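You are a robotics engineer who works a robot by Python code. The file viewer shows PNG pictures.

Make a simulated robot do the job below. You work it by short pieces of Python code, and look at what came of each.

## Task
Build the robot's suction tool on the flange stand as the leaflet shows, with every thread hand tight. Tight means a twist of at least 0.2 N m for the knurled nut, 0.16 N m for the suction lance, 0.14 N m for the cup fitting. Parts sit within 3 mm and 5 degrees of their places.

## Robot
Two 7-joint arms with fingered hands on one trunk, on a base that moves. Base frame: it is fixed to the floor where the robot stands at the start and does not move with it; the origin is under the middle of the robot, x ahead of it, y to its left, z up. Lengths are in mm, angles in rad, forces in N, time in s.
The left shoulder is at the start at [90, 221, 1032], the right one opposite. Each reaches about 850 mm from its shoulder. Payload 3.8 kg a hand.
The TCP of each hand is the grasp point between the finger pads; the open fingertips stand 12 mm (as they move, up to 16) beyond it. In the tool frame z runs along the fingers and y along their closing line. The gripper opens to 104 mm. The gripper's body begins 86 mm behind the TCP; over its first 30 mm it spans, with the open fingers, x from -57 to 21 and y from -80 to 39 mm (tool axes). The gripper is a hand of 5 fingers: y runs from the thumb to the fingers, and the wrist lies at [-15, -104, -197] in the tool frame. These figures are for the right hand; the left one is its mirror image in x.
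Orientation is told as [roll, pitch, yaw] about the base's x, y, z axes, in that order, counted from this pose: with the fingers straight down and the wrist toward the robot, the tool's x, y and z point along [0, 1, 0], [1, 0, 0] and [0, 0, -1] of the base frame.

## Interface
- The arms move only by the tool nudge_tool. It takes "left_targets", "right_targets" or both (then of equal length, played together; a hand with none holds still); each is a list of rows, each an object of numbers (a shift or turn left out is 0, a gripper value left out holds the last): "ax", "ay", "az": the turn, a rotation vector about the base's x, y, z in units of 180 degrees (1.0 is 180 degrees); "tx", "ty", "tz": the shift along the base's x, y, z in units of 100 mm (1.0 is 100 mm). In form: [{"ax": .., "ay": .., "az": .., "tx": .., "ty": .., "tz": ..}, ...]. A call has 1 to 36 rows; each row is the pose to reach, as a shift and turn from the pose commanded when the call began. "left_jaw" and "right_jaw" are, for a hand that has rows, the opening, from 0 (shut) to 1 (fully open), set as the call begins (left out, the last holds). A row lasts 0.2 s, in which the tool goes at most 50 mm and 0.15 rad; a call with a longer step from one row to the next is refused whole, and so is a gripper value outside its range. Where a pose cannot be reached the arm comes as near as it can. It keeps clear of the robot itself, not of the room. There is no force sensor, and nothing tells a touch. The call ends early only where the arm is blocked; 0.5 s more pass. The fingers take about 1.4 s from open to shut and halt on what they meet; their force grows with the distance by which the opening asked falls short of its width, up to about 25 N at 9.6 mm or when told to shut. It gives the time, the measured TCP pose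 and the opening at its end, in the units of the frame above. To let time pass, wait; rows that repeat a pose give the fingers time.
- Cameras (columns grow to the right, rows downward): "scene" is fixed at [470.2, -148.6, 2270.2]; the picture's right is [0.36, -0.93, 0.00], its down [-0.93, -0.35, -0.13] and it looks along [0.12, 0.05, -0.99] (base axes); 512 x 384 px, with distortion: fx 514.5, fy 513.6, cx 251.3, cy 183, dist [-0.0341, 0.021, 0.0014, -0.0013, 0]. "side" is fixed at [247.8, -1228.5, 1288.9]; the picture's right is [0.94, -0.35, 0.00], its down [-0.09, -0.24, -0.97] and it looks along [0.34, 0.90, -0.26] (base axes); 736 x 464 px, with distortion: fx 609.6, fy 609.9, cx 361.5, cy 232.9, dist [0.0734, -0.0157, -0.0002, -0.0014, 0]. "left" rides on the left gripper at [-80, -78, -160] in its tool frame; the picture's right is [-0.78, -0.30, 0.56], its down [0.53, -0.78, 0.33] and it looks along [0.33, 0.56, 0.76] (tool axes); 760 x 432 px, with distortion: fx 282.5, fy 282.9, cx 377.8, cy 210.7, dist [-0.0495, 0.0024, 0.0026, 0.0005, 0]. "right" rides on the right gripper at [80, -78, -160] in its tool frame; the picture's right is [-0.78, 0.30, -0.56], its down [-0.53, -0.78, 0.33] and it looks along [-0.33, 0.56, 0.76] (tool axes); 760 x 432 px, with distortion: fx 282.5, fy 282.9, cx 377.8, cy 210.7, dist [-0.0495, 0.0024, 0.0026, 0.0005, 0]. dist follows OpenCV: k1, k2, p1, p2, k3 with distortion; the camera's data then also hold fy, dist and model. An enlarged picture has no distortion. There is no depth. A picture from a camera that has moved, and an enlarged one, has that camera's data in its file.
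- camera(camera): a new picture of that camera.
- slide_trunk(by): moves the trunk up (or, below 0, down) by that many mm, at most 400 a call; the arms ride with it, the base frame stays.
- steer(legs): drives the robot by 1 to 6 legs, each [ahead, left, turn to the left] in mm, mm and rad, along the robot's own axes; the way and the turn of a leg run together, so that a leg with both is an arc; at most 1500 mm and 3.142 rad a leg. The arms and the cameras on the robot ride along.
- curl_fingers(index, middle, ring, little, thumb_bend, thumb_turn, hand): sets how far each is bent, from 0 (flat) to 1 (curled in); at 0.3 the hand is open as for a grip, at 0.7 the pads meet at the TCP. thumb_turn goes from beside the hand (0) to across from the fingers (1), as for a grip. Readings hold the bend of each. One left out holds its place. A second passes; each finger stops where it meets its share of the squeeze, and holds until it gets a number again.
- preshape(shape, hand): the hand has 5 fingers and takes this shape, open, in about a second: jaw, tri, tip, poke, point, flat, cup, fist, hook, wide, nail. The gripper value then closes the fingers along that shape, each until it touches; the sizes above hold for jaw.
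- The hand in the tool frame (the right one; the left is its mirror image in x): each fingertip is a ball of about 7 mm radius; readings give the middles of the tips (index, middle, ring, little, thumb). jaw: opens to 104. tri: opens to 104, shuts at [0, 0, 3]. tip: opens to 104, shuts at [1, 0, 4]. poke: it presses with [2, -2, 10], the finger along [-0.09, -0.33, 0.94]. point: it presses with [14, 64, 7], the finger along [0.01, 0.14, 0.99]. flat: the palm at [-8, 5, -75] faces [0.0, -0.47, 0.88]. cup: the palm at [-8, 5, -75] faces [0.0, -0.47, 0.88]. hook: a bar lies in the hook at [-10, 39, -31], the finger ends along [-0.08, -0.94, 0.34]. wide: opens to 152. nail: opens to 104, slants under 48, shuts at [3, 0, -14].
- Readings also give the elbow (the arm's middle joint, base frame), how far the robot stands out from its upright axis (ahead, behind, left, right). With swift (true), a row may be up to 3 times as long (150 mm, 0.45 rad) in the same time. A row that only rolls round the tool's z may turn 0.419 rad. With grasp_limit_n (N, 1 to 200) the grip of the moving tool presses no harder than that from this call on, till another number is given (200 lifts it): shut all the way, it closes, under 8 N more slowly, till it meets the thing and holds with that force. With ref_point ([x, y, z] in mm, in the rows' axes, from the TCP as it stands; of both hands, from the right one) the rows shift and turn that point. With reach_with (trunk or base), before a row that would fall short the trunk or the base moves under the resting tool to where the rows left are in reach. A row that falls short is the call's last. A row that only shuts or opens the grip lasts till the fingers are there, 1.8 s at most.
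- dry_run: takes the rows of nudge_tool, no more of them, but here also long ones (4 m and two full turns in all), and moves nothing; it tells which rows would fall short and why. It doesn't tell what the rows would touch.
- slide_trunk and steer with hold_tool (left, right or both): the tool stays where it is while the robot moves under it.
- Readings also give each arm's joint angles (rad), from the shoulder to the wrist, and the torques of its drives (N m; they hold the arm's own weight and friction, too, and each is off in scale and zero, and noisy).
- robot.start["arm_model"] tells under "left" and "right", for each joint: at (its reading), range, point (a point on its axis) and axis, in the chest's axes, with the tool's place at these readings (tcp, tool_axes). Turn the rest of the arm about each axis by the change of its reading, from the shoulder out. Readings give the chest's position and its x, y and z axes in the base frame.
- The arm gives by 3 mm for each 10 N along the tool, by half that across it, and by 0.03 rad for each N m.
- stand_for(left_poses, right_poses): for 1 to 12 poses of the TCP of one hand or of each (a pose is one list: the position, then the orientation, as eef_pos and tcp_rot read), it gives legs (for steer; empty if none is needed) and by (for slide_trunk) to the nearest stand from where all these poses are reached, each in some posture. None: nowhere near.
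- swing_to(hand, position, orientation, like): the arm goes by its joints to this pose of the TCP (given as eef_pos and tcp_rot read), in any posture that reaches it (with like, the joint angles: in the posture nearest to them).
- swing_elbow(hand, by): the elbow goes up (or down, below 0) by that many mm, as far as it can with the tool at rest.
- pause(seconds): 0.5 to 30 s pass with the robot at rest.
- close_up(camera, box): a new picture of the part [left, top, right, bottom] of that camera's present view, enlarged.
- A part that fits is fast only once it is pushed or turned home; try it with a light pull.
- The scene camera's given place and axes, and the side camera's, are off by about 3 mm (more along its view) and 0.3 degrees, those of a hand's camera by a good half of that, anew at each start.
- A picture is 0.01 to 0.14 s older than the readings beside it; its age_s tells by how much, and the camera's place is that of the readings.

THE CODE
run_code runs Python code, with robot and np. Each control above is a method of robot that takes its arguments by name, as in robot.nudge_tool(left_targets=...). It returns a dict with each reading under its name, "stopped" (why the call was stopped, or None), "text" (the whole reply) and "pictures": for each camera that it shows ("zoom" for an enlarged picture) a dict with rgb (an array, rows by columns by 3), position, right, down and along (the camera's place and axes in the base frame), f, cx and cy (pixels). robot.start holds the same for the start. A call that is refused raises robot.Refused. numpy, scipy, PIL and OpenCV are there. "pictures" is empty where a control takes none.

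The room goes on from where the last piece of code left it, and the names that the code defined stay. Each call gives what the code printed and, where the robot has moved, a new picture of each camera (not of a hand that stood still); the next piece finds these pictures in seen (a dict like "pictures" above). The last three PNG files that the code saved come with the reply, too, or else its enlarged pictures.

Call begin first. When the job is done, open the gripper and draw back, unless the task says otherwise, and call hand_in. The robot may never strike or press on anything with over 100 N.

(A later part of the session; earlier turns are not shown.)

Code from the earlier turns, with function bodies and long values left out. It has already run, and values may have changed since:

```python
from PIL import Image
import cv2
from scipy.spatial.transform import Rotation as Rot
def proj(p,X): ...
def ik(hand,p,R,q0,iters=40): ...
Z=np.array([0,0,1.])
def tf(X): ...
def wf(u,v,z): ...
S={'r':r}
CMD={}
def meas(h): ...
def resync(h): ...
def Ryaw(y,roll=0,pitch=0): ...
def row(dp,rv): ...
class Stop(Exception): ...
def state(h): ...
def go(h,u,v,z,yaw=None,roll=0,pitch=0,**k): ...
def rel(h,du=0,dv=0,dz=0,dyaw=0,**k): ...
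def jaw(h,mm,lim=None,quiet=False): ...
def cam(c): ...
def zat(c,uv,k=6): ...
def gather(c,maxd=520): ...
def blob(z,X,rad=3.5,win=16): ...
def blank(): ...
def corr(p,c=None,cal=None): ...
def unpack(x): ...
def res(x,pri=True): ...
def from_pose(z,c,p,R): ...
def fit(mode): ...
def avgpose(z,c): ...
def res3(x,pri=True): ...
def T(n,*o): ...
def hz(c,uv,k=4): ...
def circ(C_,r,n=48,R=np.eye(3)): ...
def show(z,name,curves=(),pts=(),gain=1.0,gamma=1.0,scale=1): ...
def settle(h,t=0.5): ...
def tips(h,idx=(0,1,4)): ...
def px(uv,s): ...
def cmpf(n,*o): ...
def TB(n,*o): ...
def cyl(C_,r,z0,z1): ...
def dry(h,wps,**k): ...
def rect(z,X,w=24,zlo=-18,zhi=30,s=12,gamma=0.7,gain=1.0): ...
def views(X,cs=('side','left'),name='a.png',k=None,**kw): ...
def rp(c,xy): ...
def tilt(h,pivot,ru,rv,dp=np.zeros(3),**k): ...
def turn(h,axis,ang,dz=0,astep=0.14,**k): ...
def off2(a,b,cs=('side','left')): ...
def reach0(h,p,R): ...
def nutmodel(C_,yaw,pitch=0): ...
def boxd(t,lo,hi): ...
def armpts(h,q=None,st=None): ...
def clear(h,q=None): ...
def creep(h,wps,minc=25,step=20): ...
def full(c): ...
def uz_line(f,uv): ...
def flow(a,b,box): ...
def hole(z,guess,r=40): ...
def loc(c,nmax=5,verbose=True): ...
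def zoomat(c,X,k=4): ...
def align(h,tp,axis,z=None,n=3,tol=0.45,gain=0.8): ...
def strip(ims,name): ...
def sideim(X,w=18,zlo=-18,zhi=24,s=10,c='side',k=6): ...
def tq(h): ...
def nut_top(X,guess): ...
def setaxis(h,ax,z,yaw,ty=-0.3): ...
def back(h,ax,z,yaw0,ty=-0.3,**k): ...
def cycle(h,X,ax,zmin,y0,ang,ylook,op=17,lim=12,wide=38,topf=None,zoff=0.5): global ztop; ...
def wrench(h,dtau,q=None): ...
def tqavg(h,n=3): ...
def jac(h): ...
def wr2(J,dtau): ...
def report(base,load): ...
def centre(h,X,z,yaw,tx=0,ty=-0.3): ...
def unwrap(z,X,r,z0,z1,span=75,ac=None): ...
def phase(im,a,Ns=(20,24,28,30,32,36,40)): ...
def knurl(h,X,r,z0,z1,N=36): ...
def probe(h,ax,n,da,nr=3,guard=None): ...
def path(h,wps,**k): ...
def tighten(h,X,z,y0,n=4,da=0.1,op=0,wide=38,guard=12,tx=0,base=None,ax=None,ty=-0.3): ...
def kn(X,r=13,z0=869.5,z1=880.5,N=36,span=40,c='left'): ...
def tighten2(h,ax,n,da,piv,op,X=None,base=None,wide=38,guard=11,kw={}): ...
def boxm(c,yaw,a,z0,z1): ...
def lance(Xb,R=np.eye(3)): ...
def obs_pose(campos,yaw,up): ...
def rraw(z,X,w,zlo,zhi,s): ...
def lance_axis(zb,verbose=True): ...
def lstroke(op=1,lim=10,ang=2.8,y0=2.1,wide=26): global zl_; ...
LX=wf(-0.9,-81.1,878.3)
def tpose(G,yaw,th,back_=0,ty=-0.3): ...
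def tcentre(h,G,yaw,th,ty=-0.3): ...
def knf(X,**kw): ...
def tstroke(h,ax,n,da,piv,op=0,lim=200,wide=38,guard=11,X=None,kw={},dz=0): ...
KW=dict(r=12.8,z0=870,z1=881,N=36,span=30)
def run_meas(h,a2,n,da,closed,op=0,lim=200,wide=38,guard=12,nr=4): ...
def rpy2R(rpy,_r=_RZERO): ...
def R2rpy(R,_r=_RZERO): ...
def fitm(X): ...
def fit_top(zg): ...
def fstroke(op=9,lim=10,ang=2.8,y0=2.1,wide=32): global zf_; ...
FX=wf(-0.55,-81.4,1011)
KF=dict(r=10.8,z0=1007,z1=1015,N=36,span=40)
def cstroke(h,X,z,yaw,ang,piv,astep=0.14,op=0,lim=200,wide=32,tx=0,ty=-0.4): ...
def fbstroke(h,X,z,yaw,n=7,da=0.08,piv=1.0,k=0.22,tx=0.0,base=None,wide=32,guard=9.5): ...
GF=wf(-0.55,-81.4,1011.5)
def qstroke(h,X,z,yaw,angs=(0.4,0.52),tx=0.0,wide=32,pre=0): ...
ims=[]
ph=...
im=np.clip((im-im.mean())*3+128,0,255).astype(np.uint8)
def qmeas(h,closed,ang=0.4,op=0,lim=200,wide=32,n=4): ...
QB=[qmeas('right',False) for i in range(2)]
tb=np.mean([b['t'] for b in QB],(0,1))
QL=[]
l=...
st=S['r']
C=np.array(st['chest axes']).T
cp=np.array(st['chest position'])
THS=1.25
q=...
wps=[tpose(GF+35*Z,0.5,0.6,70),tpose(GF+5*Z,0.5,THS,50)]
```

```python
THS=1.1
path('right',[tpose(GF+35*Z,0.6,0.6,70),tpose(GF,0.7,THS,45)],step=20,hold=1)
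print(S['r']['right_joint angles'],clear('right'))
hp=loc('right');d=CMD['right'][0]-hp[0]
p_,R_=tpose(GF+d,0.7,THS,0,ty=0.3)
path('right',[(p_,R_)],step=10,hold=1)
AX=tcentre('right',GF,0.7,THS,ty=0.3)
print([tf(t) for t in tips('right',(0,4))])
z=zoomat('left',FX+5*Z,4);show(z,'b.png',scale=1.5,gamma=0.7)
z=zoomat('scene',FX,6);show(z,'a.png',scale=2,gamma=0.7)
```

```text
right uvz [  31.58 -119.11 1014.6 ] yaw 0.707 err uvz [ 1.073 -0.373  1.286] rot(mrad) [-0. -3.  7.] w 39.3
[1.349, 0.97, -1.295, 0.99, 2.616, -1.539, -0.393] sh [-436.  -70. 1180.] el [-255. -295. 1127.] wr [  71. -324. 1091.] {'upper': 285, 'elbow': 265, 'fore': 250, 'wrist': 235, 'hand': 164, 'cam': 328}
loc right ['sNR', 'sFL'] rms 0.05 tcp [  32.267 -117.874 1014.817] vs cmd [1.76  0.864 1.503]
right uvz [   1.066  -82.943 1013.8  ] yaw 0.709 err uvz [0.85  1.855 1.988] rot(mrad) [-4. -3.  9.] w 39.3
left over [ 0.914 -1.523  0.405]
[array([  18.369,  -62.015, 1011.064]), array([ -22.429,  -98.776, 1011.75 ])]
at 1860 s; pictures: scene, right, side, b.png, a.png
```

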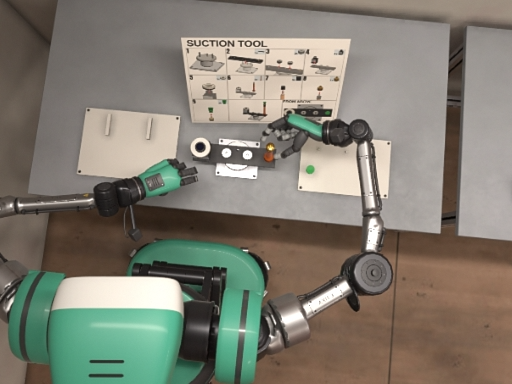

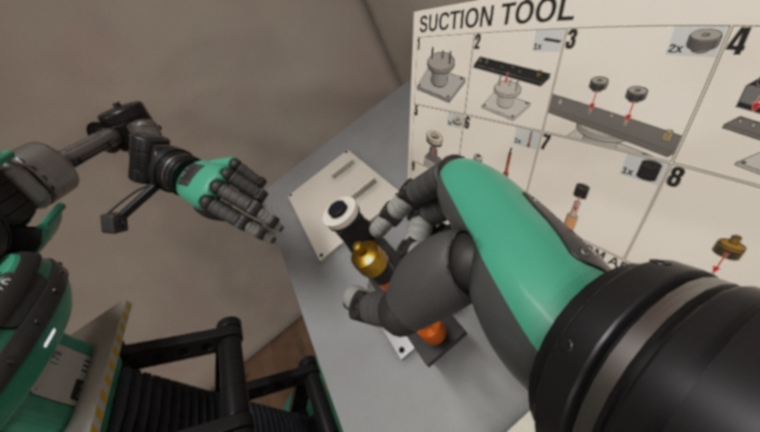

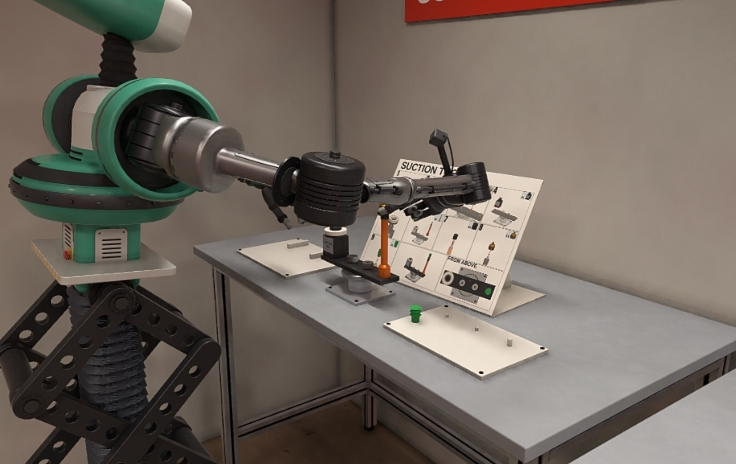

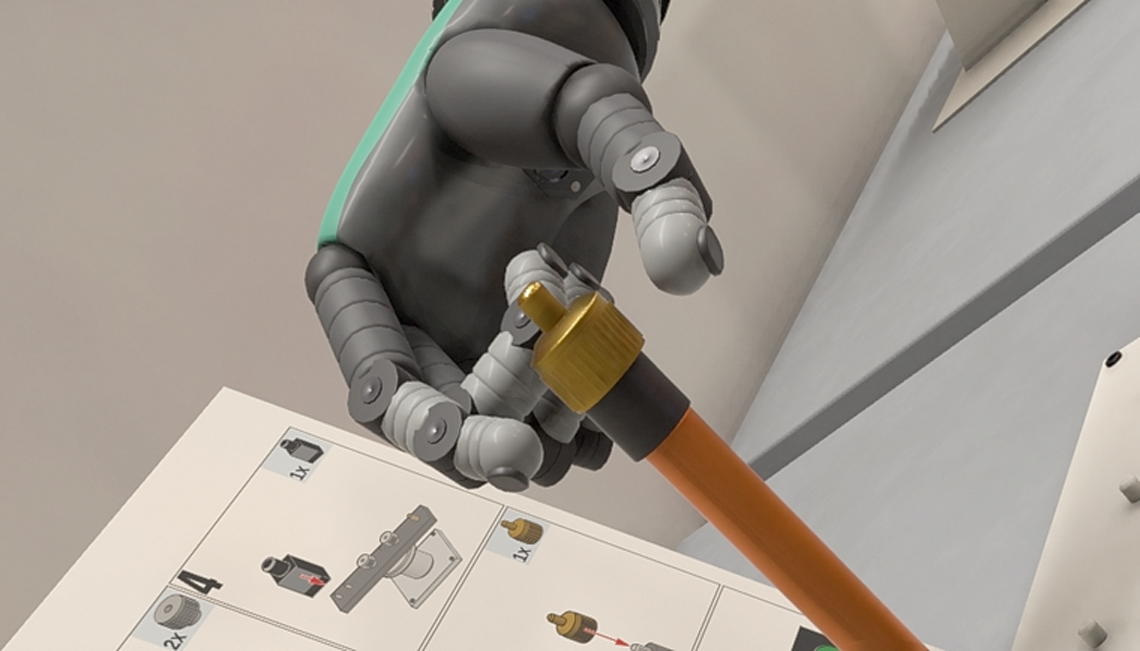

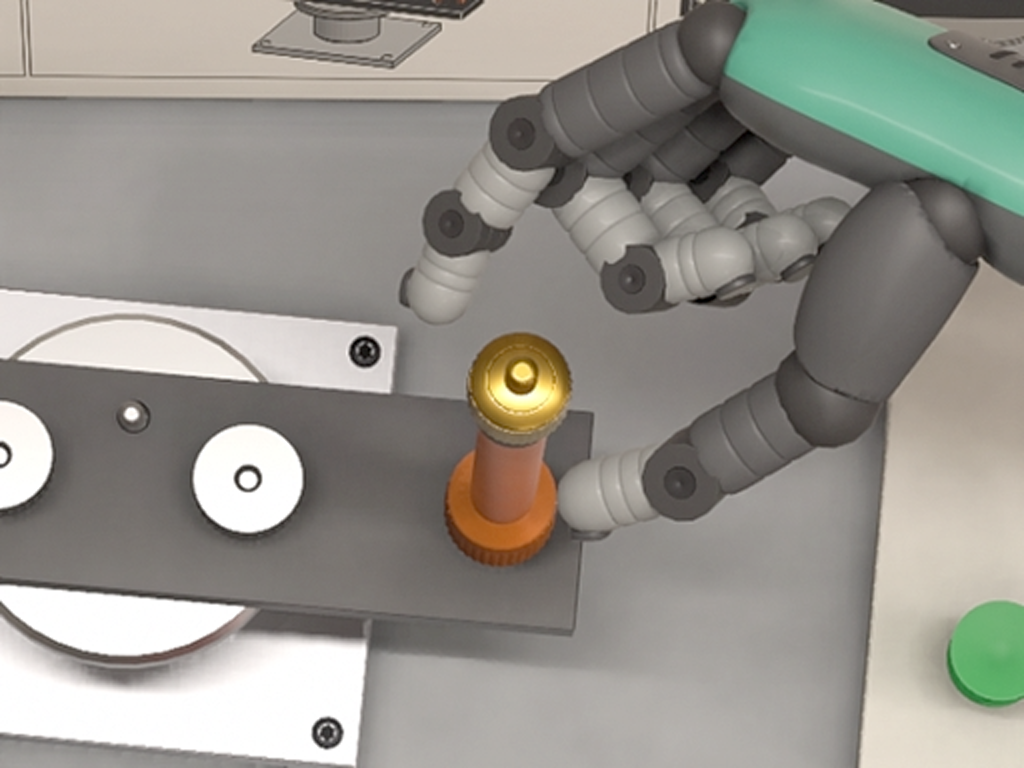

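```python
KF2=dict(r=10.8,z0=1007,z1=1015,N=36,span=28)
def sstroke(h,ax,n,da,op=0,lim=200,wide=38,guard=10,pre=0):
    start=CMD[h];ims=[];tops=[]
    ph,im=knf(FX,**KF2);ims.append(im);print('before',ph)
    jaw(h,op,lim=lim,quiet=True)
    try:
        for i in range(n+1):
            if i: turn(h,ax,-da,quiet=True,astep=0.12)
            ph,im=knf(FX,**KF2);ims.append(im);e=meas(h)[0]-CMD[h][0]
            z=zoomat('scene',FX,6);u0=np.round(proj(z,FX)).astype(int);tops.append(cv2.resize(z['rgb'][u0[1]-60:u0[1]+60,u0[0]-60:u0[0]+60],None,fx=2,fy=2,interpolation=cv2.INTER_CUBIC))
            print(i,ph,[S['r'][h+'_fingertips'][j] for j in(0,1,4)],S['r'][h+'_grip_width'],tq(h)[4:],e.round(1))
            if S['r'][h+'_grip_width']<guard or np.linalg.norm(e)>7: break
    except Stop:
        jaw(h,wide,quiet=True);S['r']=robot.pause(seconds=0.8);resync(h);raise
    jaw(h,wide,quiet=True);turn(h,ax,i*da,quiet=True)
    ph,im=knf(FX,**KF2);ims.append(im);print('after',ph,'lance',knf(LX,**KW)[0])
    im=np.vstack([np.clip((a-a.mean())*3+128,0,255) for a in np.array(ims,float)]).astype(np.uint8);Image.fromarray(im).save('a.png')
    while len(tops)%4: tops.append(tops[0]*0)
    Image.fromarray(np.vstack([np.hstack(tops[k:k+4]) for k in range(0,len(tops),4)])).save('b.png')
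turn('right',AX,0.15,quiet=True)
sstroke('right',AX,6,0.09)
```

```text
before (3.2, 3.3)
0 (3.3, 4.1) [[0.3, 13.2, 3.8], [-8.9, -2.5, -52.9], [-0.2, -15.5, 3.0]] 13.1 [ 0.9  -0.11 -0.1 ] [-0.7  2.8  2.7]
1 (4.5, 3.9) [[0.0, 13.8, 4.5], [-9.3, -3.6, -57.2], [0.5, -14.6, 1.8]] 13.1 [ 0.85  0.   -0.08] [-1.9  3.3  1.3]
2 (5.0, 3.8) [[0.9, 12.6, 4.7], [-8.3, -1.4, -57.7], [0.5, -14.6, 1.8]] 13.1 [ 0.78  0.08 -0.09] [-2.1  4.3  0.5]
3 (4.7, 1.8) [[0.9, 12.6, 4.7], [-8.3, -1.4, -57.7], [-1.0, -14.7, 2.1]] 13.0 [ 0.72  0.5  -0.05] [-2.4  4.5  0.8]
4 (7.4, 3.1) [[1.0, 11.0, 4.0], [-8.2, -1.7, -59.0], [0.9, -12.6, 2.2]] 12.6 [ 0.57  1.   -0.15] [-4.9  6.4  0.2]
after (6.6, 1.6) lance (8.9, -4.5)
at 1868 s; pictures: scene, right, side, a.png, b.png
```

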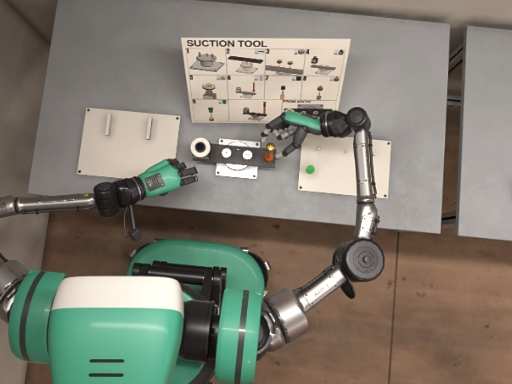

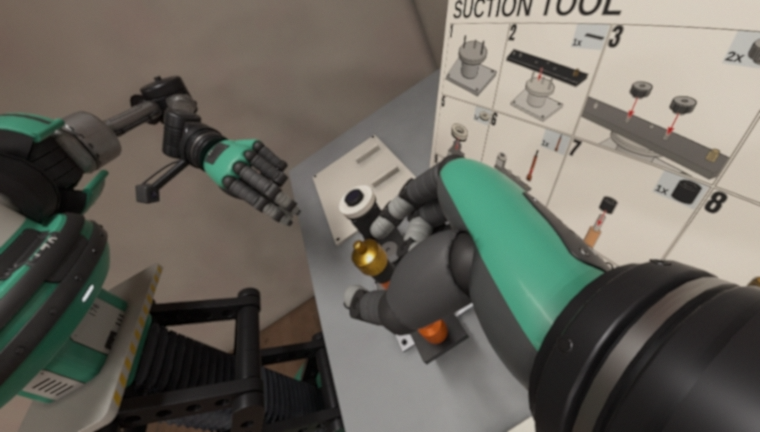

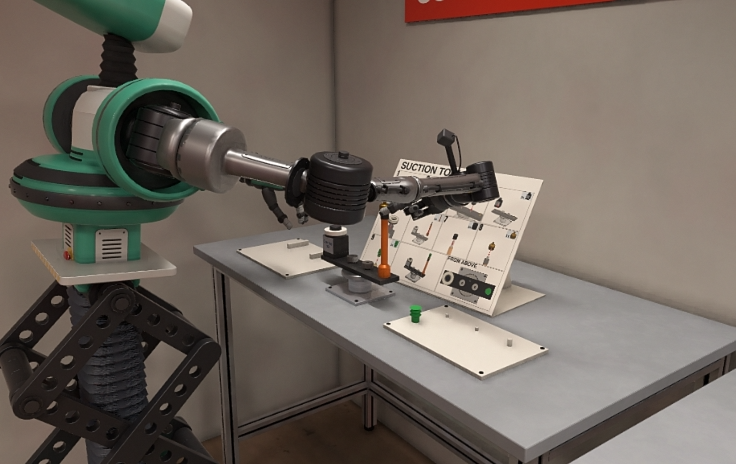

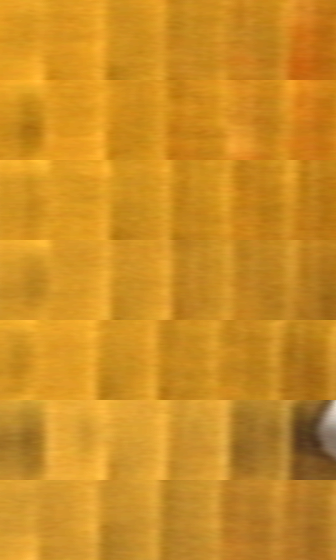

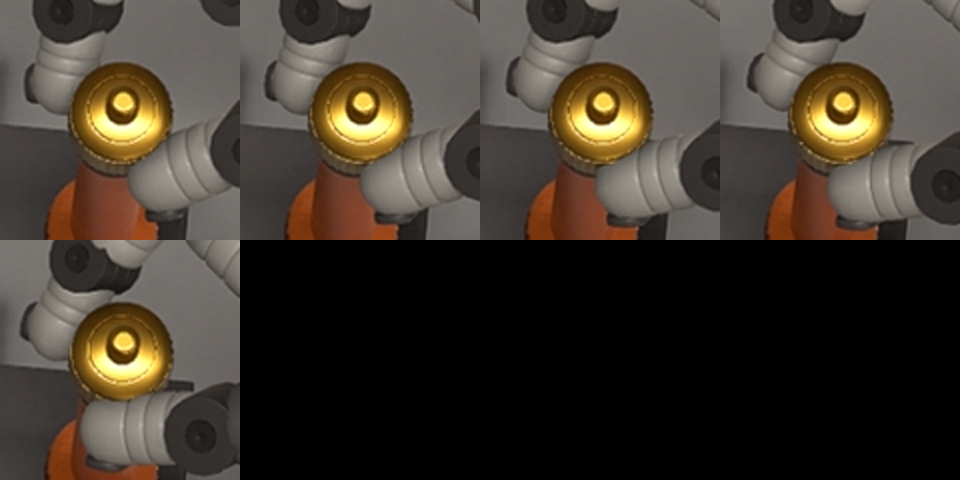

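```python
xh=Ryaw(0.85)@np.array([1.,0,0])
p_,R_=CMD['right'];path('right',[(p_-2.5*xh,R_)],hold=1)
sstroke('right',AX,7,0.09)
```

```text
right uvz [   1.053  -85.635 1012.7  ] yaw 0.853 err uvz [-1.052  0.68   1.161] rot(mrad) [-1.  5.  3.] w 39.3
before (3.9, 2.0)
0 (4.6, 2.6) [[0.6, 16.2, 2.2], [-8.4, -4.1, -52.3], [0.4, -13.5, 1.4]] 17.8 [ 1.28 -0.45 -0.05] [-0.7  0.1  1.3]
1 (5.7, 2.5) [[1.5, 16.3, 2.7], [-7.8, -2.6, -57.0], [-1.1, -13.1, 2.5]] 17.3 [ 1.65 -0.25  0.02] [-0.2  0.   1.7]
2 (6.6, 1.7) [[1.5, 16.3, 2.7], [-7.2, -3.5, -58.5], [-0.8, -12.1, 2.5]] 17.2 [ 1.33 -0.32  0.  ] [ 0.3 -1.3  0.5]
3 (4.3, 2.8) [[0.8, 9.7, 1.9], [-8.1, -1.5, -58.8], [-1.0, -4.8, -0.4]] 14.5 [ 1.7  -1.74 -0.04] [ 6.9 -5.4  3. ]
after (6.4, 2.3) lance (10.8, -4.4)
at 1875 s; pictures: scene, side, a.png, b.png
```

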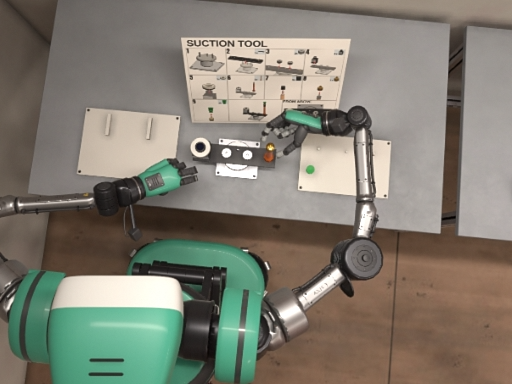

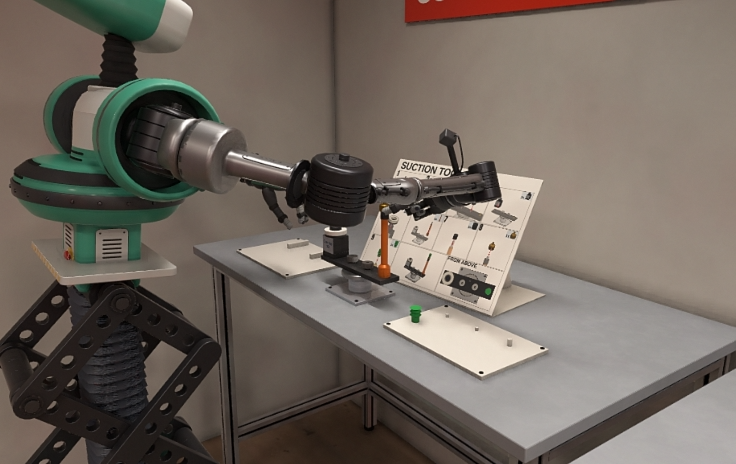

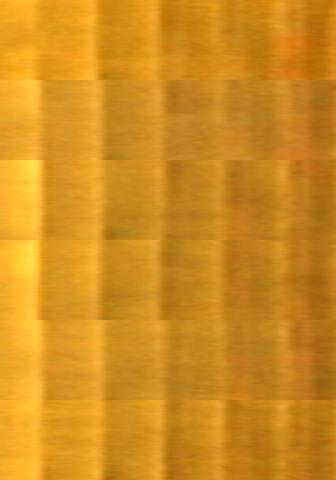

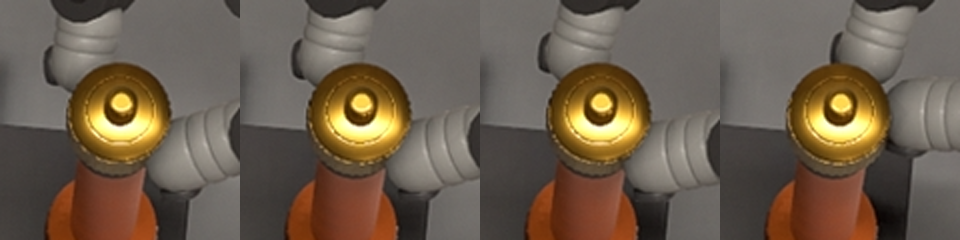

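```python
def sstroke2(h,ax,n,da,op=0,lim=200,wide=38,guard=10,k=0.5,target=1.0):
    start=CMD[h];ims=[];tops=[];e0=np.mean([ (jaw(h,wide,quiet=True),meas(h)[0]-CMD[h][0])[1] for _ in range(2)],0)
    ph,im=knf(FX,**KF2);ims.append(im);print('before',ph)
    jaw(h,op,lim=lim,quiet=True);tot=0;a2=ax.copy()
    try:
        for i in range(n+1):
            p,R=CMD[h];xh=R[:,2]*[1,1,0];xh/=np.linalg.norm(xh)
            ph,im=knf(FX,**KF2);ims.append(im);e=meas(h)[0]-p-e0;dep=e@xh+tot
            z=zoomat('scene',FX,6);u0=np.round(proj(z,FX)).astype(int);tops.append(cv2.resize(z['rgb'][u0[1]-60:u0[1]+60,u0[0]-60:u0[0]+60],None,fx=2,fy=2,interpolation=cv2.INTER_CUBIC))
            print(i,ph,[S['r'][h+'_fingertips'][j] for j in(0,4)],S['r'][h+'_grip_width'],'e',round(e@xh,1),'depth',round(dep,1),tq(h)[4:])
            if i==n or S['r'][h+'_grip_width']<guard or np.linalg.norm(e)>6: break
            sh=float(np.clip(-k*(dep-target),-1.5,1.0));tot+=sh;d=sh*xh;a2=a2+d;dR=Rot.from_euler('z',-da).as_matrix()
            path(h,[(a2+dR@(p+d-a2),dR@R)],quiet=True)
    except Stop:
        jaw(h,wide,quiet=True);S['r']=robot.pause(seconds=0.8);resync(h);raise
    jaw(h,wide,quiet=True);path(h,[start],quiet=True,astep=0.1)
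    ph,im=knf(FX,**KF2);ims.append(im);print('after',ph,'lance',knf(LX,**KW)[0])
    im=np.vstack([np.clip((a-a.mean())*3+128,0,255) for a in np.array(ims,float)]).astype(np.uint8);Image.fromarray(im).save('a.png')
    while len(tops)%4: tops.append(tops[0]*0)
    Image.fromarray(np.vstack([np.hstack(tops[k:k+4]) for k in range(0,len(tops),4)])).save('b.png')
p_,R_=CMD['right'];path('right',[(p_+2.2*xh,R_)],hold=1)
sstroke2('right',AX,7,0.08,target=1.5)
```

```text
right uvz [   0.809  -84.635 1012.4  ] yaw 0.848 err uvz [0.356 0.228 0.861] rot(mrad) [ 3.  4. -2.] w 40.1
before (3.5, 2.3)
0 (6.0, 4.7) [[1.4, 12.8, 3.0], [1.2, -13.4, 2.0]] 14.8 e 6.8 depth 6.8 [ 0.07  1.54 -0.17]
after (5.7, 2.1) lance (8.9, -4.5)
at 1880 s; pictures: scene, side, a.png, b.png
```

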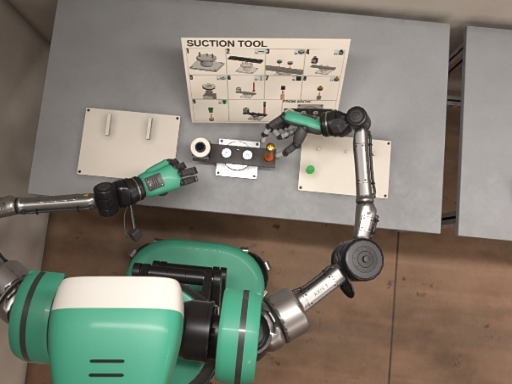

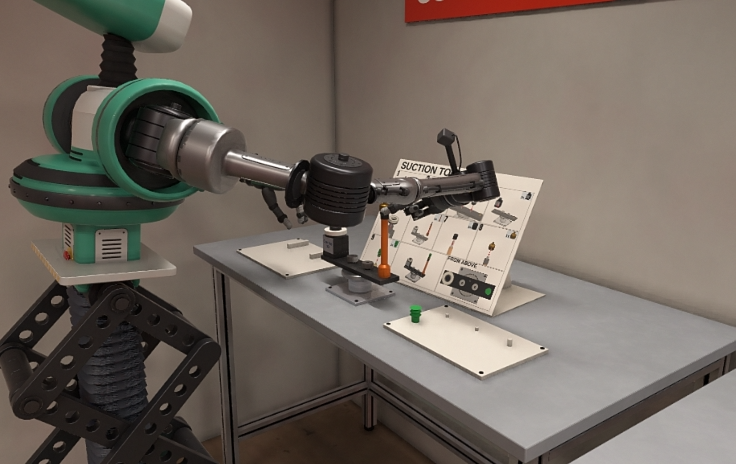

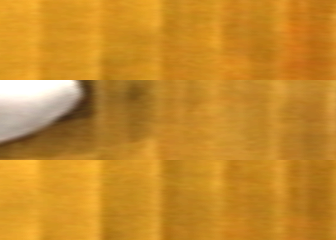

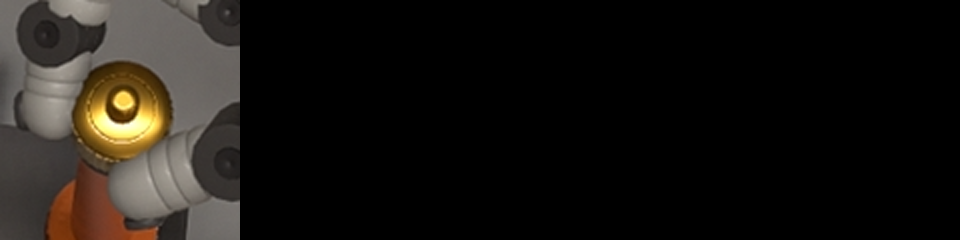

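```python
jaw('right',44,quiet=True)
path('right',[tpose(GF+3*Z,0.8,THS,50),tpose(GF+40*Z,0.6,0.6,70),(wf(10,-150,1062),Ryaw(0.6))],step=18)
S['r']=robot.preshape(shape='tri',hand='right');jaw('right',32)
path('right',[(wf(-1.5,-82.5,1056),Ryaw(1.2))],step=18)
print(S['r']['right_joint angles'])
def fphase():
    loc('left',verbose=False);z=zoomat('left',FX+5*Z,6)
    im,xs,ys,e,tn=rraw(z,np.array([FX[0],FX[1],1011]),14,-6,18,12)
    y=(im[...,1]-im[...,2])/(im[...,1]+15);pr=y[(ys>12.5)&(ys<16)].mean(0);th=(np.median(pr[abs(xs)<2])+np.median(pr[(abs(xs)>4.5)&(abs(xs)<6.5)]))/2
    wgt=np.clip((pr-th)/0.1+0.5,0,1)*(abs(xs)<6);c=(wgt*xs).sum()/wgt.sum()
    im2,a=unwrap(z,FX+c*e,10.8,1007,1015,span=32);r=phase(im2,a,[36])[36]
    return (round(float(c),2),float(r[0]),float(r[1])),im2
print(fphase()[0],fphase()[0])
```

```text
right uvz [  10.49  -149.097 1063.2  ] yaw 0.597 err uvz [0.49  0.903 1.2  ] rot(mrad) [-7. -0. -3.] w 44.1
right uvz [  10.138 -149.623 1063.4  ] yaw 0.596 err uvz [0.138 0.377 1.4  ] rot(mrad) [-3.  5. -4.] w 32.7 [[7.8, 22.6, 3.7], [-9.1, 22.5, 5.3], [-24.9, -7.5, -56.2], [-35.5, -7.6, -62.3], [-0.1, -24.4, 3.2]]
right uvz [  -1.326  -81.456 1057.1  ] yaw 1.200 err uvz [0.174 1.044 1.1  ] rot(mrad) [-2. -2.  0.] w 33.6
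[1.588, 1.213, -1.241, 1.799, 1.967, -1.285, -0.628]
(-0.16, 4.6, 2.7) (-0.18, 4.7, 2.7)
at 1888 s; pictures: scene, right, side, 4622_zoom.png, 4623_zoom.png, 4624_zoom.png
```

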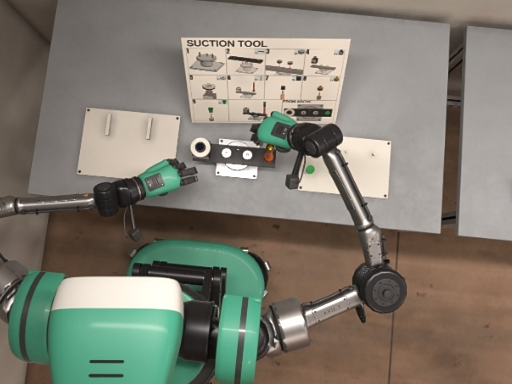

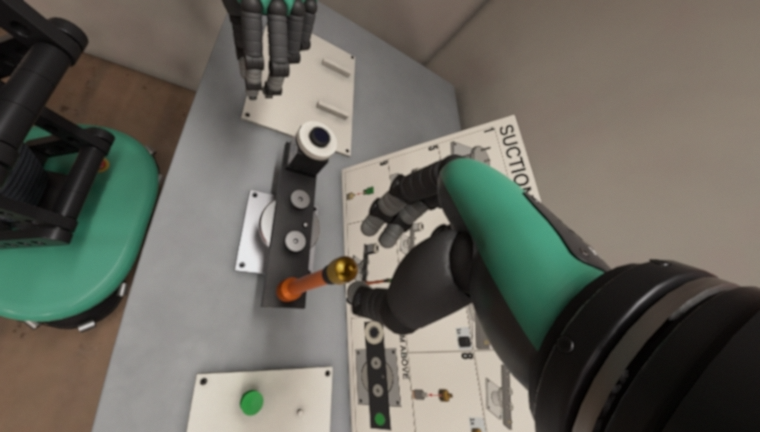

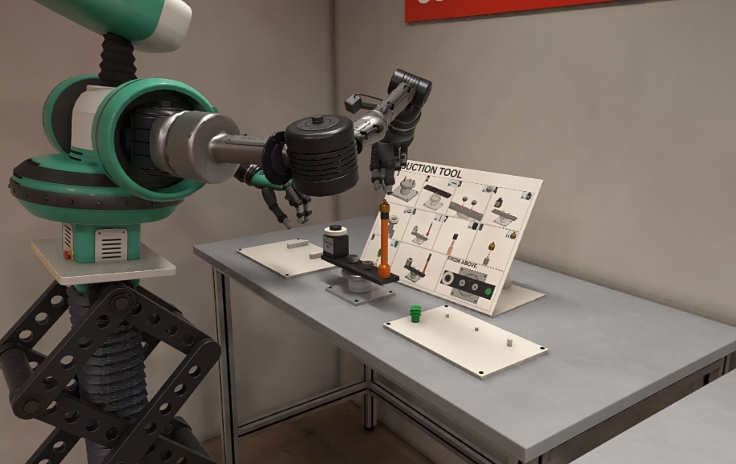

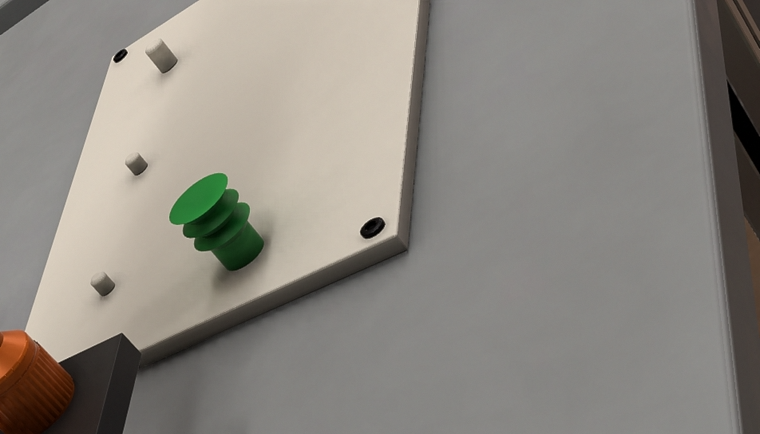

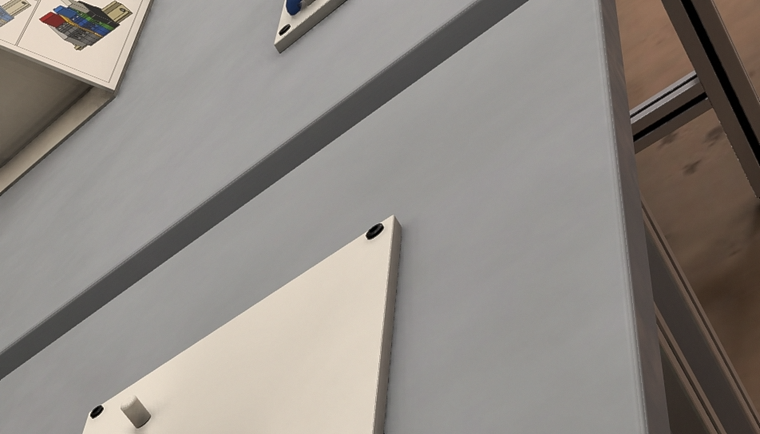

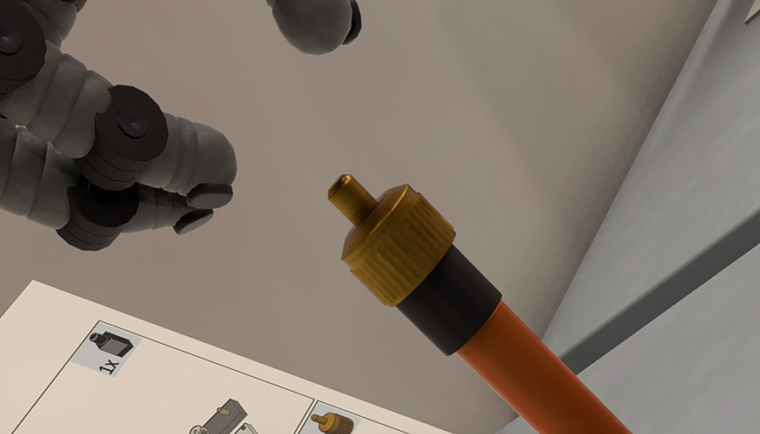

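```python
def long_meas(h,a2,closed,op=9,lim=10,n=6,da=0.25,wide=32,nr=3):
    turn(h,a2,0.1,quiet=True);turn(h,a2,-0.1,quiet=True)
    if closed: jaw(h,op,lim=lim,quiet=True)
    out=[];k=0
    try:
        for i in range(n):
            k+=1;turn(h,a2,-da,quiet=True,astep=0.13)
            ft=[S['r'][h+'_fingertips'][j] for j in(0,1,4)]
            out.append(dict(t=tqavg(h,nr),J=jac(h),ft=ft,w=S['r'][h+'_grip_width'],err=meas(h)[0]-CMD[h][0],R=CMD[h][1]))
            if closed and (out[-1]['w']<max(op+0.5,9) or np.linalg.norm(out[-1]['err'])>5.5 or abs(ft[2][0])>7): break
    except Stop:
        jaw(h,wide,quiet=True);S['r']=robot.pause(seconds=0.8);resync(h);raise
    if closed: jaw(h,wide,quiet=True)
    turn(h,a2,k*da,quiet=True)
    return out
def lrep(B_,l):
    ws=[wr2(x['J'],x['t']-np.mean([b[i]['t'] for b in B_],0)) for i,x in enumerate(l)]
    print(' T',np.array([w[5] for w in ws]).round(2),'fx',np.array([w[:3]@x['R'][:,0] for w,x in zip(ws,l)]).round(1),'fy',np.array([w[:3]@x['R'][:,1] for w,x in zip(ws,l)]).round(1),'w',[x['w'] for x in l],l[-1]['ft'])
rel('right',dz=-41,step=12,quiet=True)
AX=centre('right',FX,1015,0.5,tx=0,ty=-0.4)
turn('right',AX,0.7,quiet=True)
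LB_=[long_meas('right',AX,False) for i in range(2)]
print('baseline check');lrep(LB_[:1],LB_[1])
for op,lim in((9,10),(8,16),(7,22)):
    l=long_meas('right',AX,True,op,lim);print(op,lim,fphase()[0]);lrep(LB_,l)
```

```text
centred, left over [ 0.144 -0.413 -0.078]
baseline check
 T [ 0.01  0.   -0.01  0.01 -0.04 -0.02] fx [ 0.1 -0.1  0.  -0.2 -0.   0.1] fy [-0.4 -0.2  0.   0.3 -0.   0. ] w [33.6, 33.6, 33.6, 33.6, 33.6, 33.6] [[7.8, 22.6, 3.7], [-9.1, 22.5, 5.3], [-0.1, -24.4, 3.2]]
9 10 (-0.18, 2.7, 3.3)
 T [-0.03 -0.09 -0.11 -0.09 -0.08 -0.09] fx [-1.1  2.5 -0.4  1.5  1.4  3.1] fy [-0.1  0.5  1.   2.9  3.5  2.7] w [19.3, 17.6, 17.6, 16.6, 18.0, 18.9] [[8.5, 14.5, 3.0], [-9.4, 11.7, 2.2], [-2.9, -16.1, 1.9]]
8 16 (-0.17, 2.6, 3.6)
 T [-0.12 -0.09 -0.11] fx [-2.3  1.4 -2.7] fy [1.8 2.4 1.1] w [15.7, 15.4, 15.8] [[8.3, 13.4, 4.7], [-9.7, 14.1, 4.0], [8.5, -13.0, 2.2]]
7 22 (-0.12, 2.8, 3.0)
 T [-0.05 -0.08 -0.21 -0.01] fx [-0.7  2.2  3.4 -5.8] fy [ 1.   0.6  0.8 -8.1] w [16.1, 16.3, 14.8, 10.7] [[8.6, 8.5, 2.3], [-9.3, 9.8, 2.8], [13.9, 3.8, -4.6]]
at 1958 s; pictures: scene, right, side, 4756_zoom.png, 4757_zoom.png, 4758_zoom.png
```

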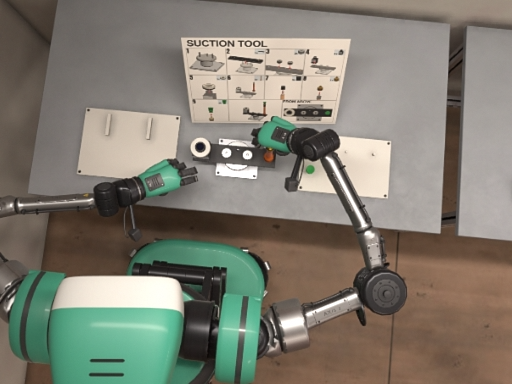

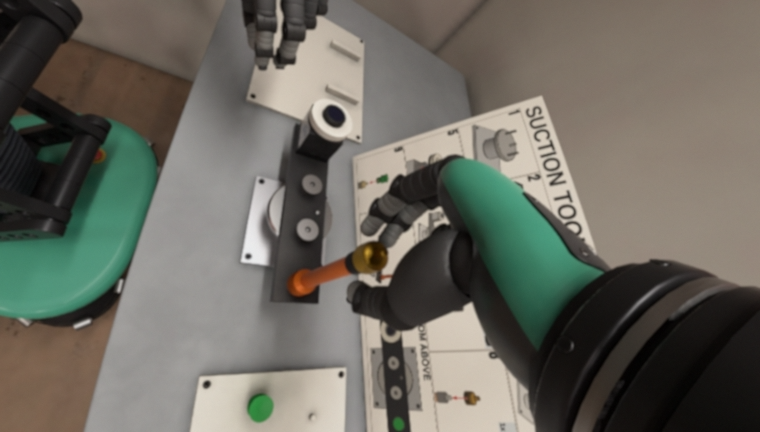

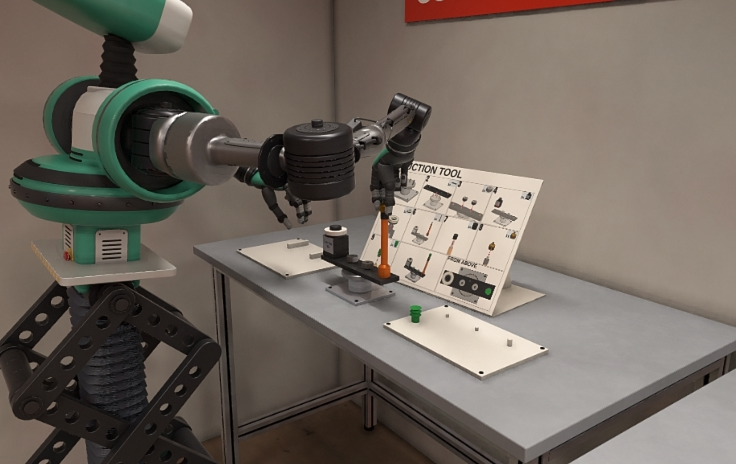

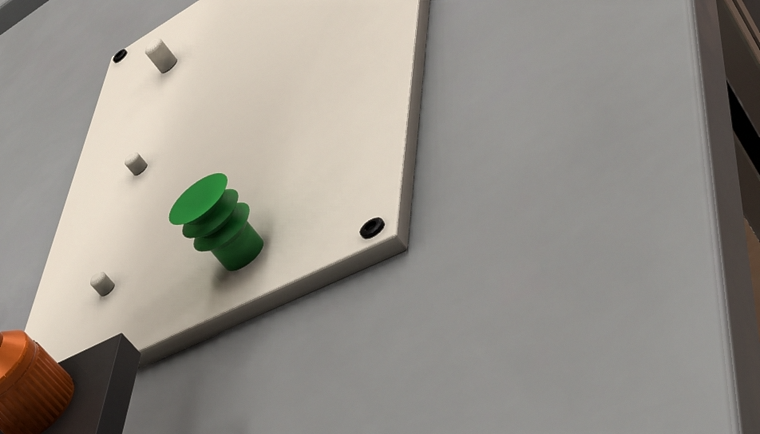

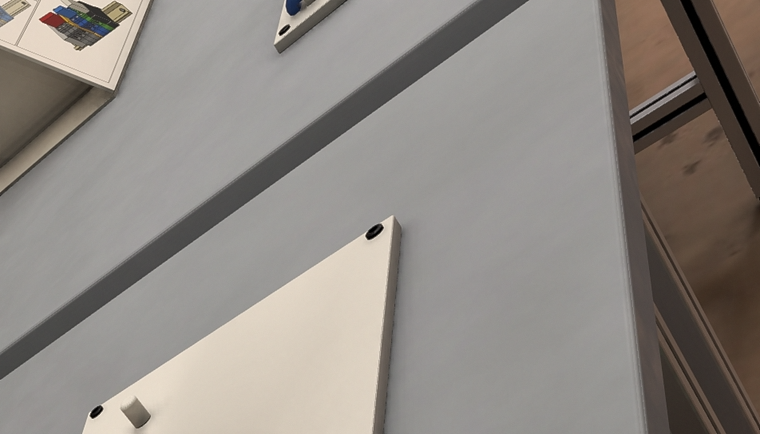

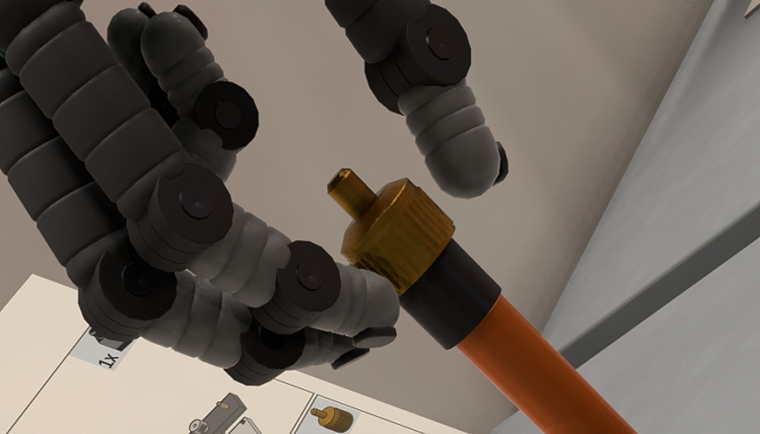

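```python
turn('right',AX,-0.3,quiet=True)
AX=centre('right',FX,1015,0.9,tx=0.3,ty=-0.4);startp=CMD['right']
def meas_steps(h,a2,closed,n=7,da=0.1,op=0,lim=200,B_=None,nr=3):
    turn(h,a2,0.1,quiet=True);turn(h,a2,-0.1,quiet=True)
    if closed: jaw(h,op,lim=lim,quiet=True)
    out=[];k=0
    try:
        for i in range(n):
            k+=1;turn(h,a2,-da,quiet=True,astep=0.13)
            ft=[S['r'][h+'_fingertips'][j] for j in(0,1,4)]
            x=dict(t=tqavg(h,nr),J=jac(h),ft=ft,w=S['r'][h+'_grip_width'],R=CMD[h][1]);out.append(x)
            if closed:
                w=wr2(x['J'],x['t']-np.mean([b[i]['t'] for b in B_],0))
                if x['w']<9.5 or np.linalg.norm(w[:2])>5.5 or ft[2][0]>4: break
    except Stop:
        jaw(h,32,quiet=True);S['r']=robot.pause(seconds=0.8);resync(h);raise
    if closed: jaw(h,32,quiet=True)
    turn(h,a2,k*da,quiet=True)
    return out
a2=AX+startp[1]@np.array([0,-2.5,0])
MB=[meas_steps('right',a2,False) for i in range(2)]
print(fphase()[0])
for op,lim in((0,200),(0,200),(5,200),(5,200)):
    l=meas_steps('right',a2,True,op=op,lim=lim,B_=MB);print(op,lim,fphase()[0]);lrep(MB,l)
```

```text
centred, left over [0.394 0.311 0.228]
(-0.13, 4.4, 2.9)
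0 200 (-0.08, 3.0, 3.1)
 T [-0.1  -0.08 -0.15 -0.11 -0.13 -0.14 -0.18] fx [ 1.8  2.8  0.3 -0.2 -0.5 -1.8 -3.1] fy [2.1 2.2 3.5 3.2 4.3 4.1 3.7] w [11.4, 11.5, 11.5, 11.2, 11.2, 11.3, 11.2] [[8.7, 12.1, 3.0], [-10.4, 12.7, 3.9], [-3.7, -13.8, 2.6]]
0 200 (-0.15, 4.4, 3.0)
 T [-0.01 -0.03 -0.14 -0.14] fx [-1.5 -2.7 -4.2 -6.2] fy [ 1.4  2.2  2.3 -5.2] w [11.1, 11.1, 10.8, 6.3] [[9.2, 9.4, 3.5], [-8.7, 13.8, 4.2], [-2.5, -14.8, 2.5]]
5 200 (-0.32, 3.5, 2.7)
 T [-0.05 -0.11 -0.14 -0.12 -0.14 -0.15 -0.17] fx [-0.7 -2.7 -3.5 -3.6 -3.  -1.1  2.6] fy [1.6 3.  3.  4.1 2.5 2.8 2.9] w [10.6, 10.8, 10.8, 10.7, 12.0, 10.8, 10.7] [[8.1, 14.6, 4.2], [-8.5, 10.4, 1.6], [-0.5, -15.1, 3.0]]
5 200 (-0.24, 2.7, 3.3)
 T [-0.06 -0.06 -0.08 -0.13 -0.16 -0.05] fx [-1.9 -2.9 -4.2 -3.2 -3.9 -8.1] fy [ 1.3  2.   2.9  2.5  1.7 -7.9] w [12.8, 12.7, 12.9, 12.8, 12.4, 5.7] [[7.5, 6.7, 1.6], [-8.1, 10.5, 1.3], [12.2, 3.0, -2.9]]
at 2039 s; pictures: scene, right, side, 4940_zoom.png, 4941_zoom.png, 4942_zoom.png
```

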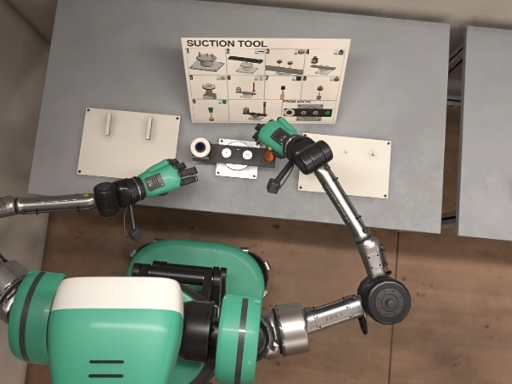

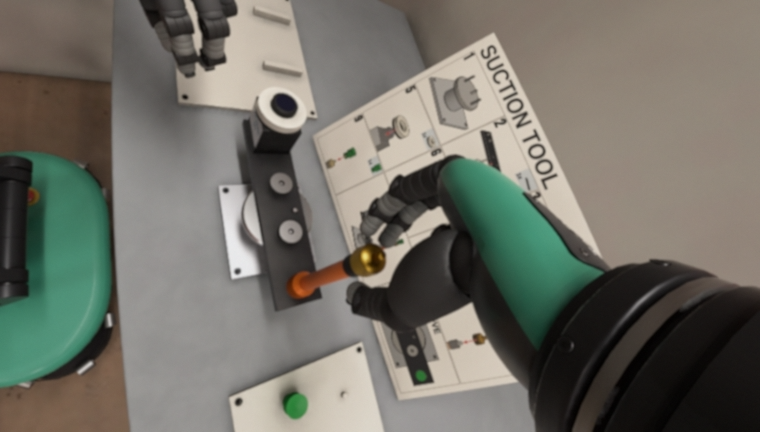

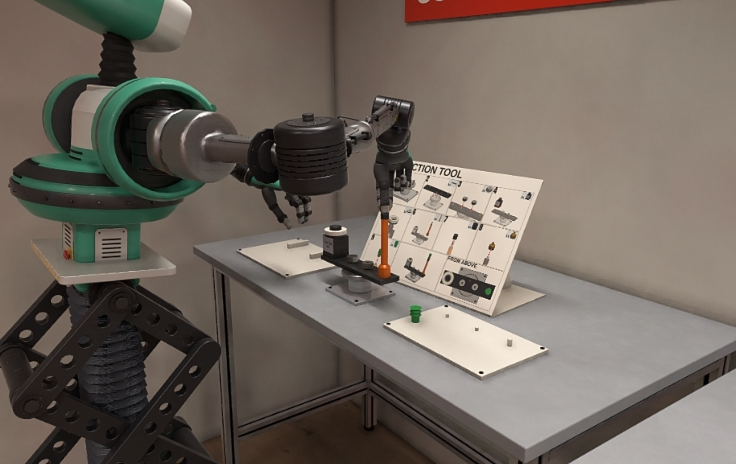

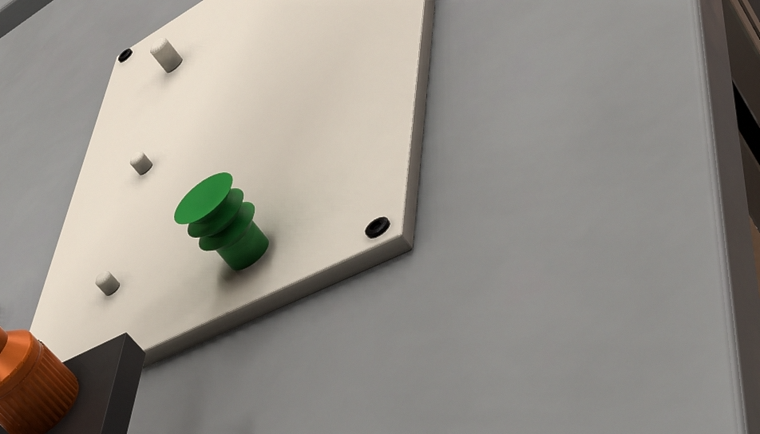

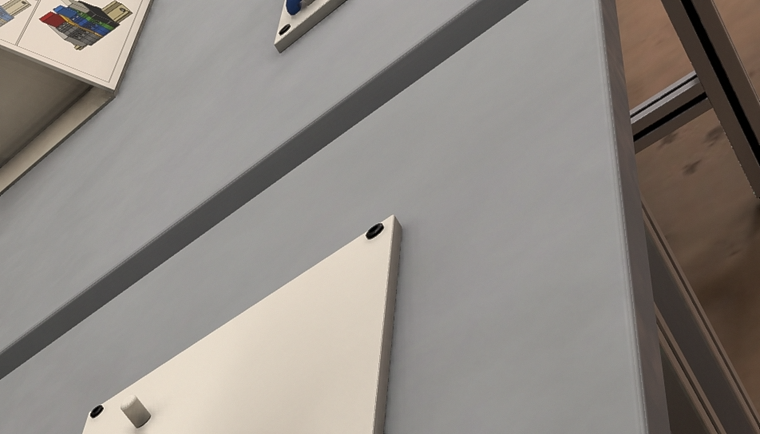

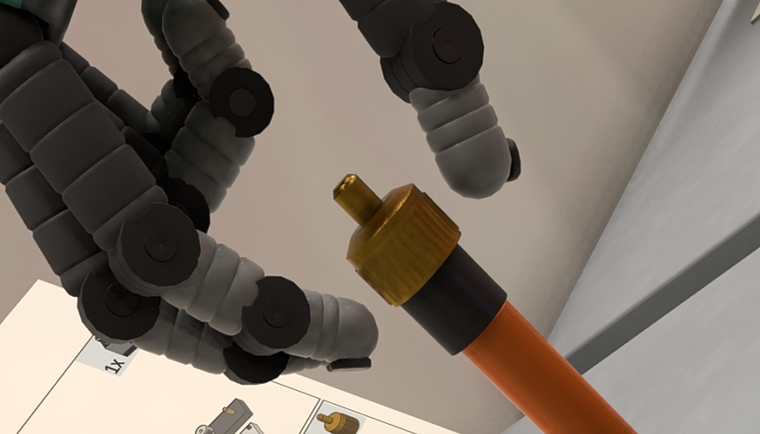

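```python
def fb_steps(h,a2,B_,n=12,da=0.1,op=0,lim=200,k=0.15,nr=3,f0=-0.5):
    start=CMD[h];a2=a2.copy()
    turn(h,a2,0.1,quiet=True);turn(h,a2,-0.1,quiet=True)
    jaw(h,op,lim=lim,quiet=True);out=[];fx=f0;tot=0
    try:
        for i in range(n):
            p,R=CMD[h];sh=float(np.clip(k*(fx-f0),-0.7,0.7));tot+=sh;d=sh*R[:,0];a2=a2+d;dR=Rot.from_euler('z',-da).as_matrix()
            path(h,[(a2+dR@(p+d-a2),dR@R)],quiet=True)
            ft=[S['r'][h+'_fingertips'][j] for j in(0,1,4)]
            x=dict(t=tqavg(h,nr),J=jac(h),ft=ft,w=S['r'][h+'_grip_width'],R=CMD[h][1]);out.append(x)
            w=wr2(x['J'],x['t']-np.mean([b[i]['t'] for b in B_],0));fx=w[:3]@x['R'][:,0]
            if x['w']<9.3 or abs(fx)>5.5 or ft[2][0]>4: break
    except Stop:
        jaw(h,32,quiet=True);S['r']=robot.pause(seconds=0.8);resync(h);raise
    jaw(h,32,quiet=True);path(h,[start],quiet=True);print('shift',round(tot,1))
    return out
turn('right',AX,0.2,quiet=True)
AX=centre('right',FX,1015,1.1,tx=0.0,ty=-1.0)
a2=AX+CMD['right'][1]@np.array([0,-2.0,0])
MB=[meas_steps('right',a2,False,n=12) for i in range(2)]
print(fphase()[0])
for op,lim in((0,200),(5,200),(0,200)):
    l=fb_steps('right',a2,MB,op=op,lim=lim);print(op,lim,fphase()[0]);lrep(MB,l)
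```

```text
centred, left over [0.406 0.193 0.237]
(-0.25, 2.4, 4.4)
shift 0.6
0 200 (-0.14, 2.6, 4.0)
 T [-0.06 -0.01 -0.07 -0.09  0.01] fx [-0.   0.8  1.   0.3  8.3] fy [-0.6 -2.6 -2.3 -2.  -0.7] w [12.9, 11.5, 11.7, 11.7, 10.2] [[3.9, 16.1, 5.4], [-9.4, 5.2, -0.1], [-1.0, -12.1, 2.4]]
shift 1.8
5 200 (-0.02, 3.0, 3.5)
 T [-0.07 -0.11 -0.1  -0.09 -0.16 -0.15 -0.04] fx [-0.2 -2.1  1.4  2.6  3.3  3.9 -4.8] fy [-0.3 -0.1 -0.8 -0.1 -0.5 -0.6 -9.1] w [15.3, 15.2, 14.6, 13.8, 13.7, 14.0, 7.2] [[5.8, 7.8, 1.0], [-9.1, 10.3, 3.3], [12.5, 5.0, -7.1]]
shift 1.8
0 200 (-0.1, 3.0, 3.7)
 T [-0.07 -0.05 -0.06 -0.15 -0.13] fx [2.1 1.7 2.3 4.2 7.9] fy [ 0.5  1.2  0.  -1.3  0.9] w [12.1, 12.1, 12.2, 11.7, 11.5] [[7.9, 13.9, 3.4], [-8.0, 10.4, 3.4], [-2.2, -13.7, 1.7]]
at 2122 s; pictures: scene, right, side, 5135_zoom.png, 5136_zoom.png, 5137_zoom.png
```

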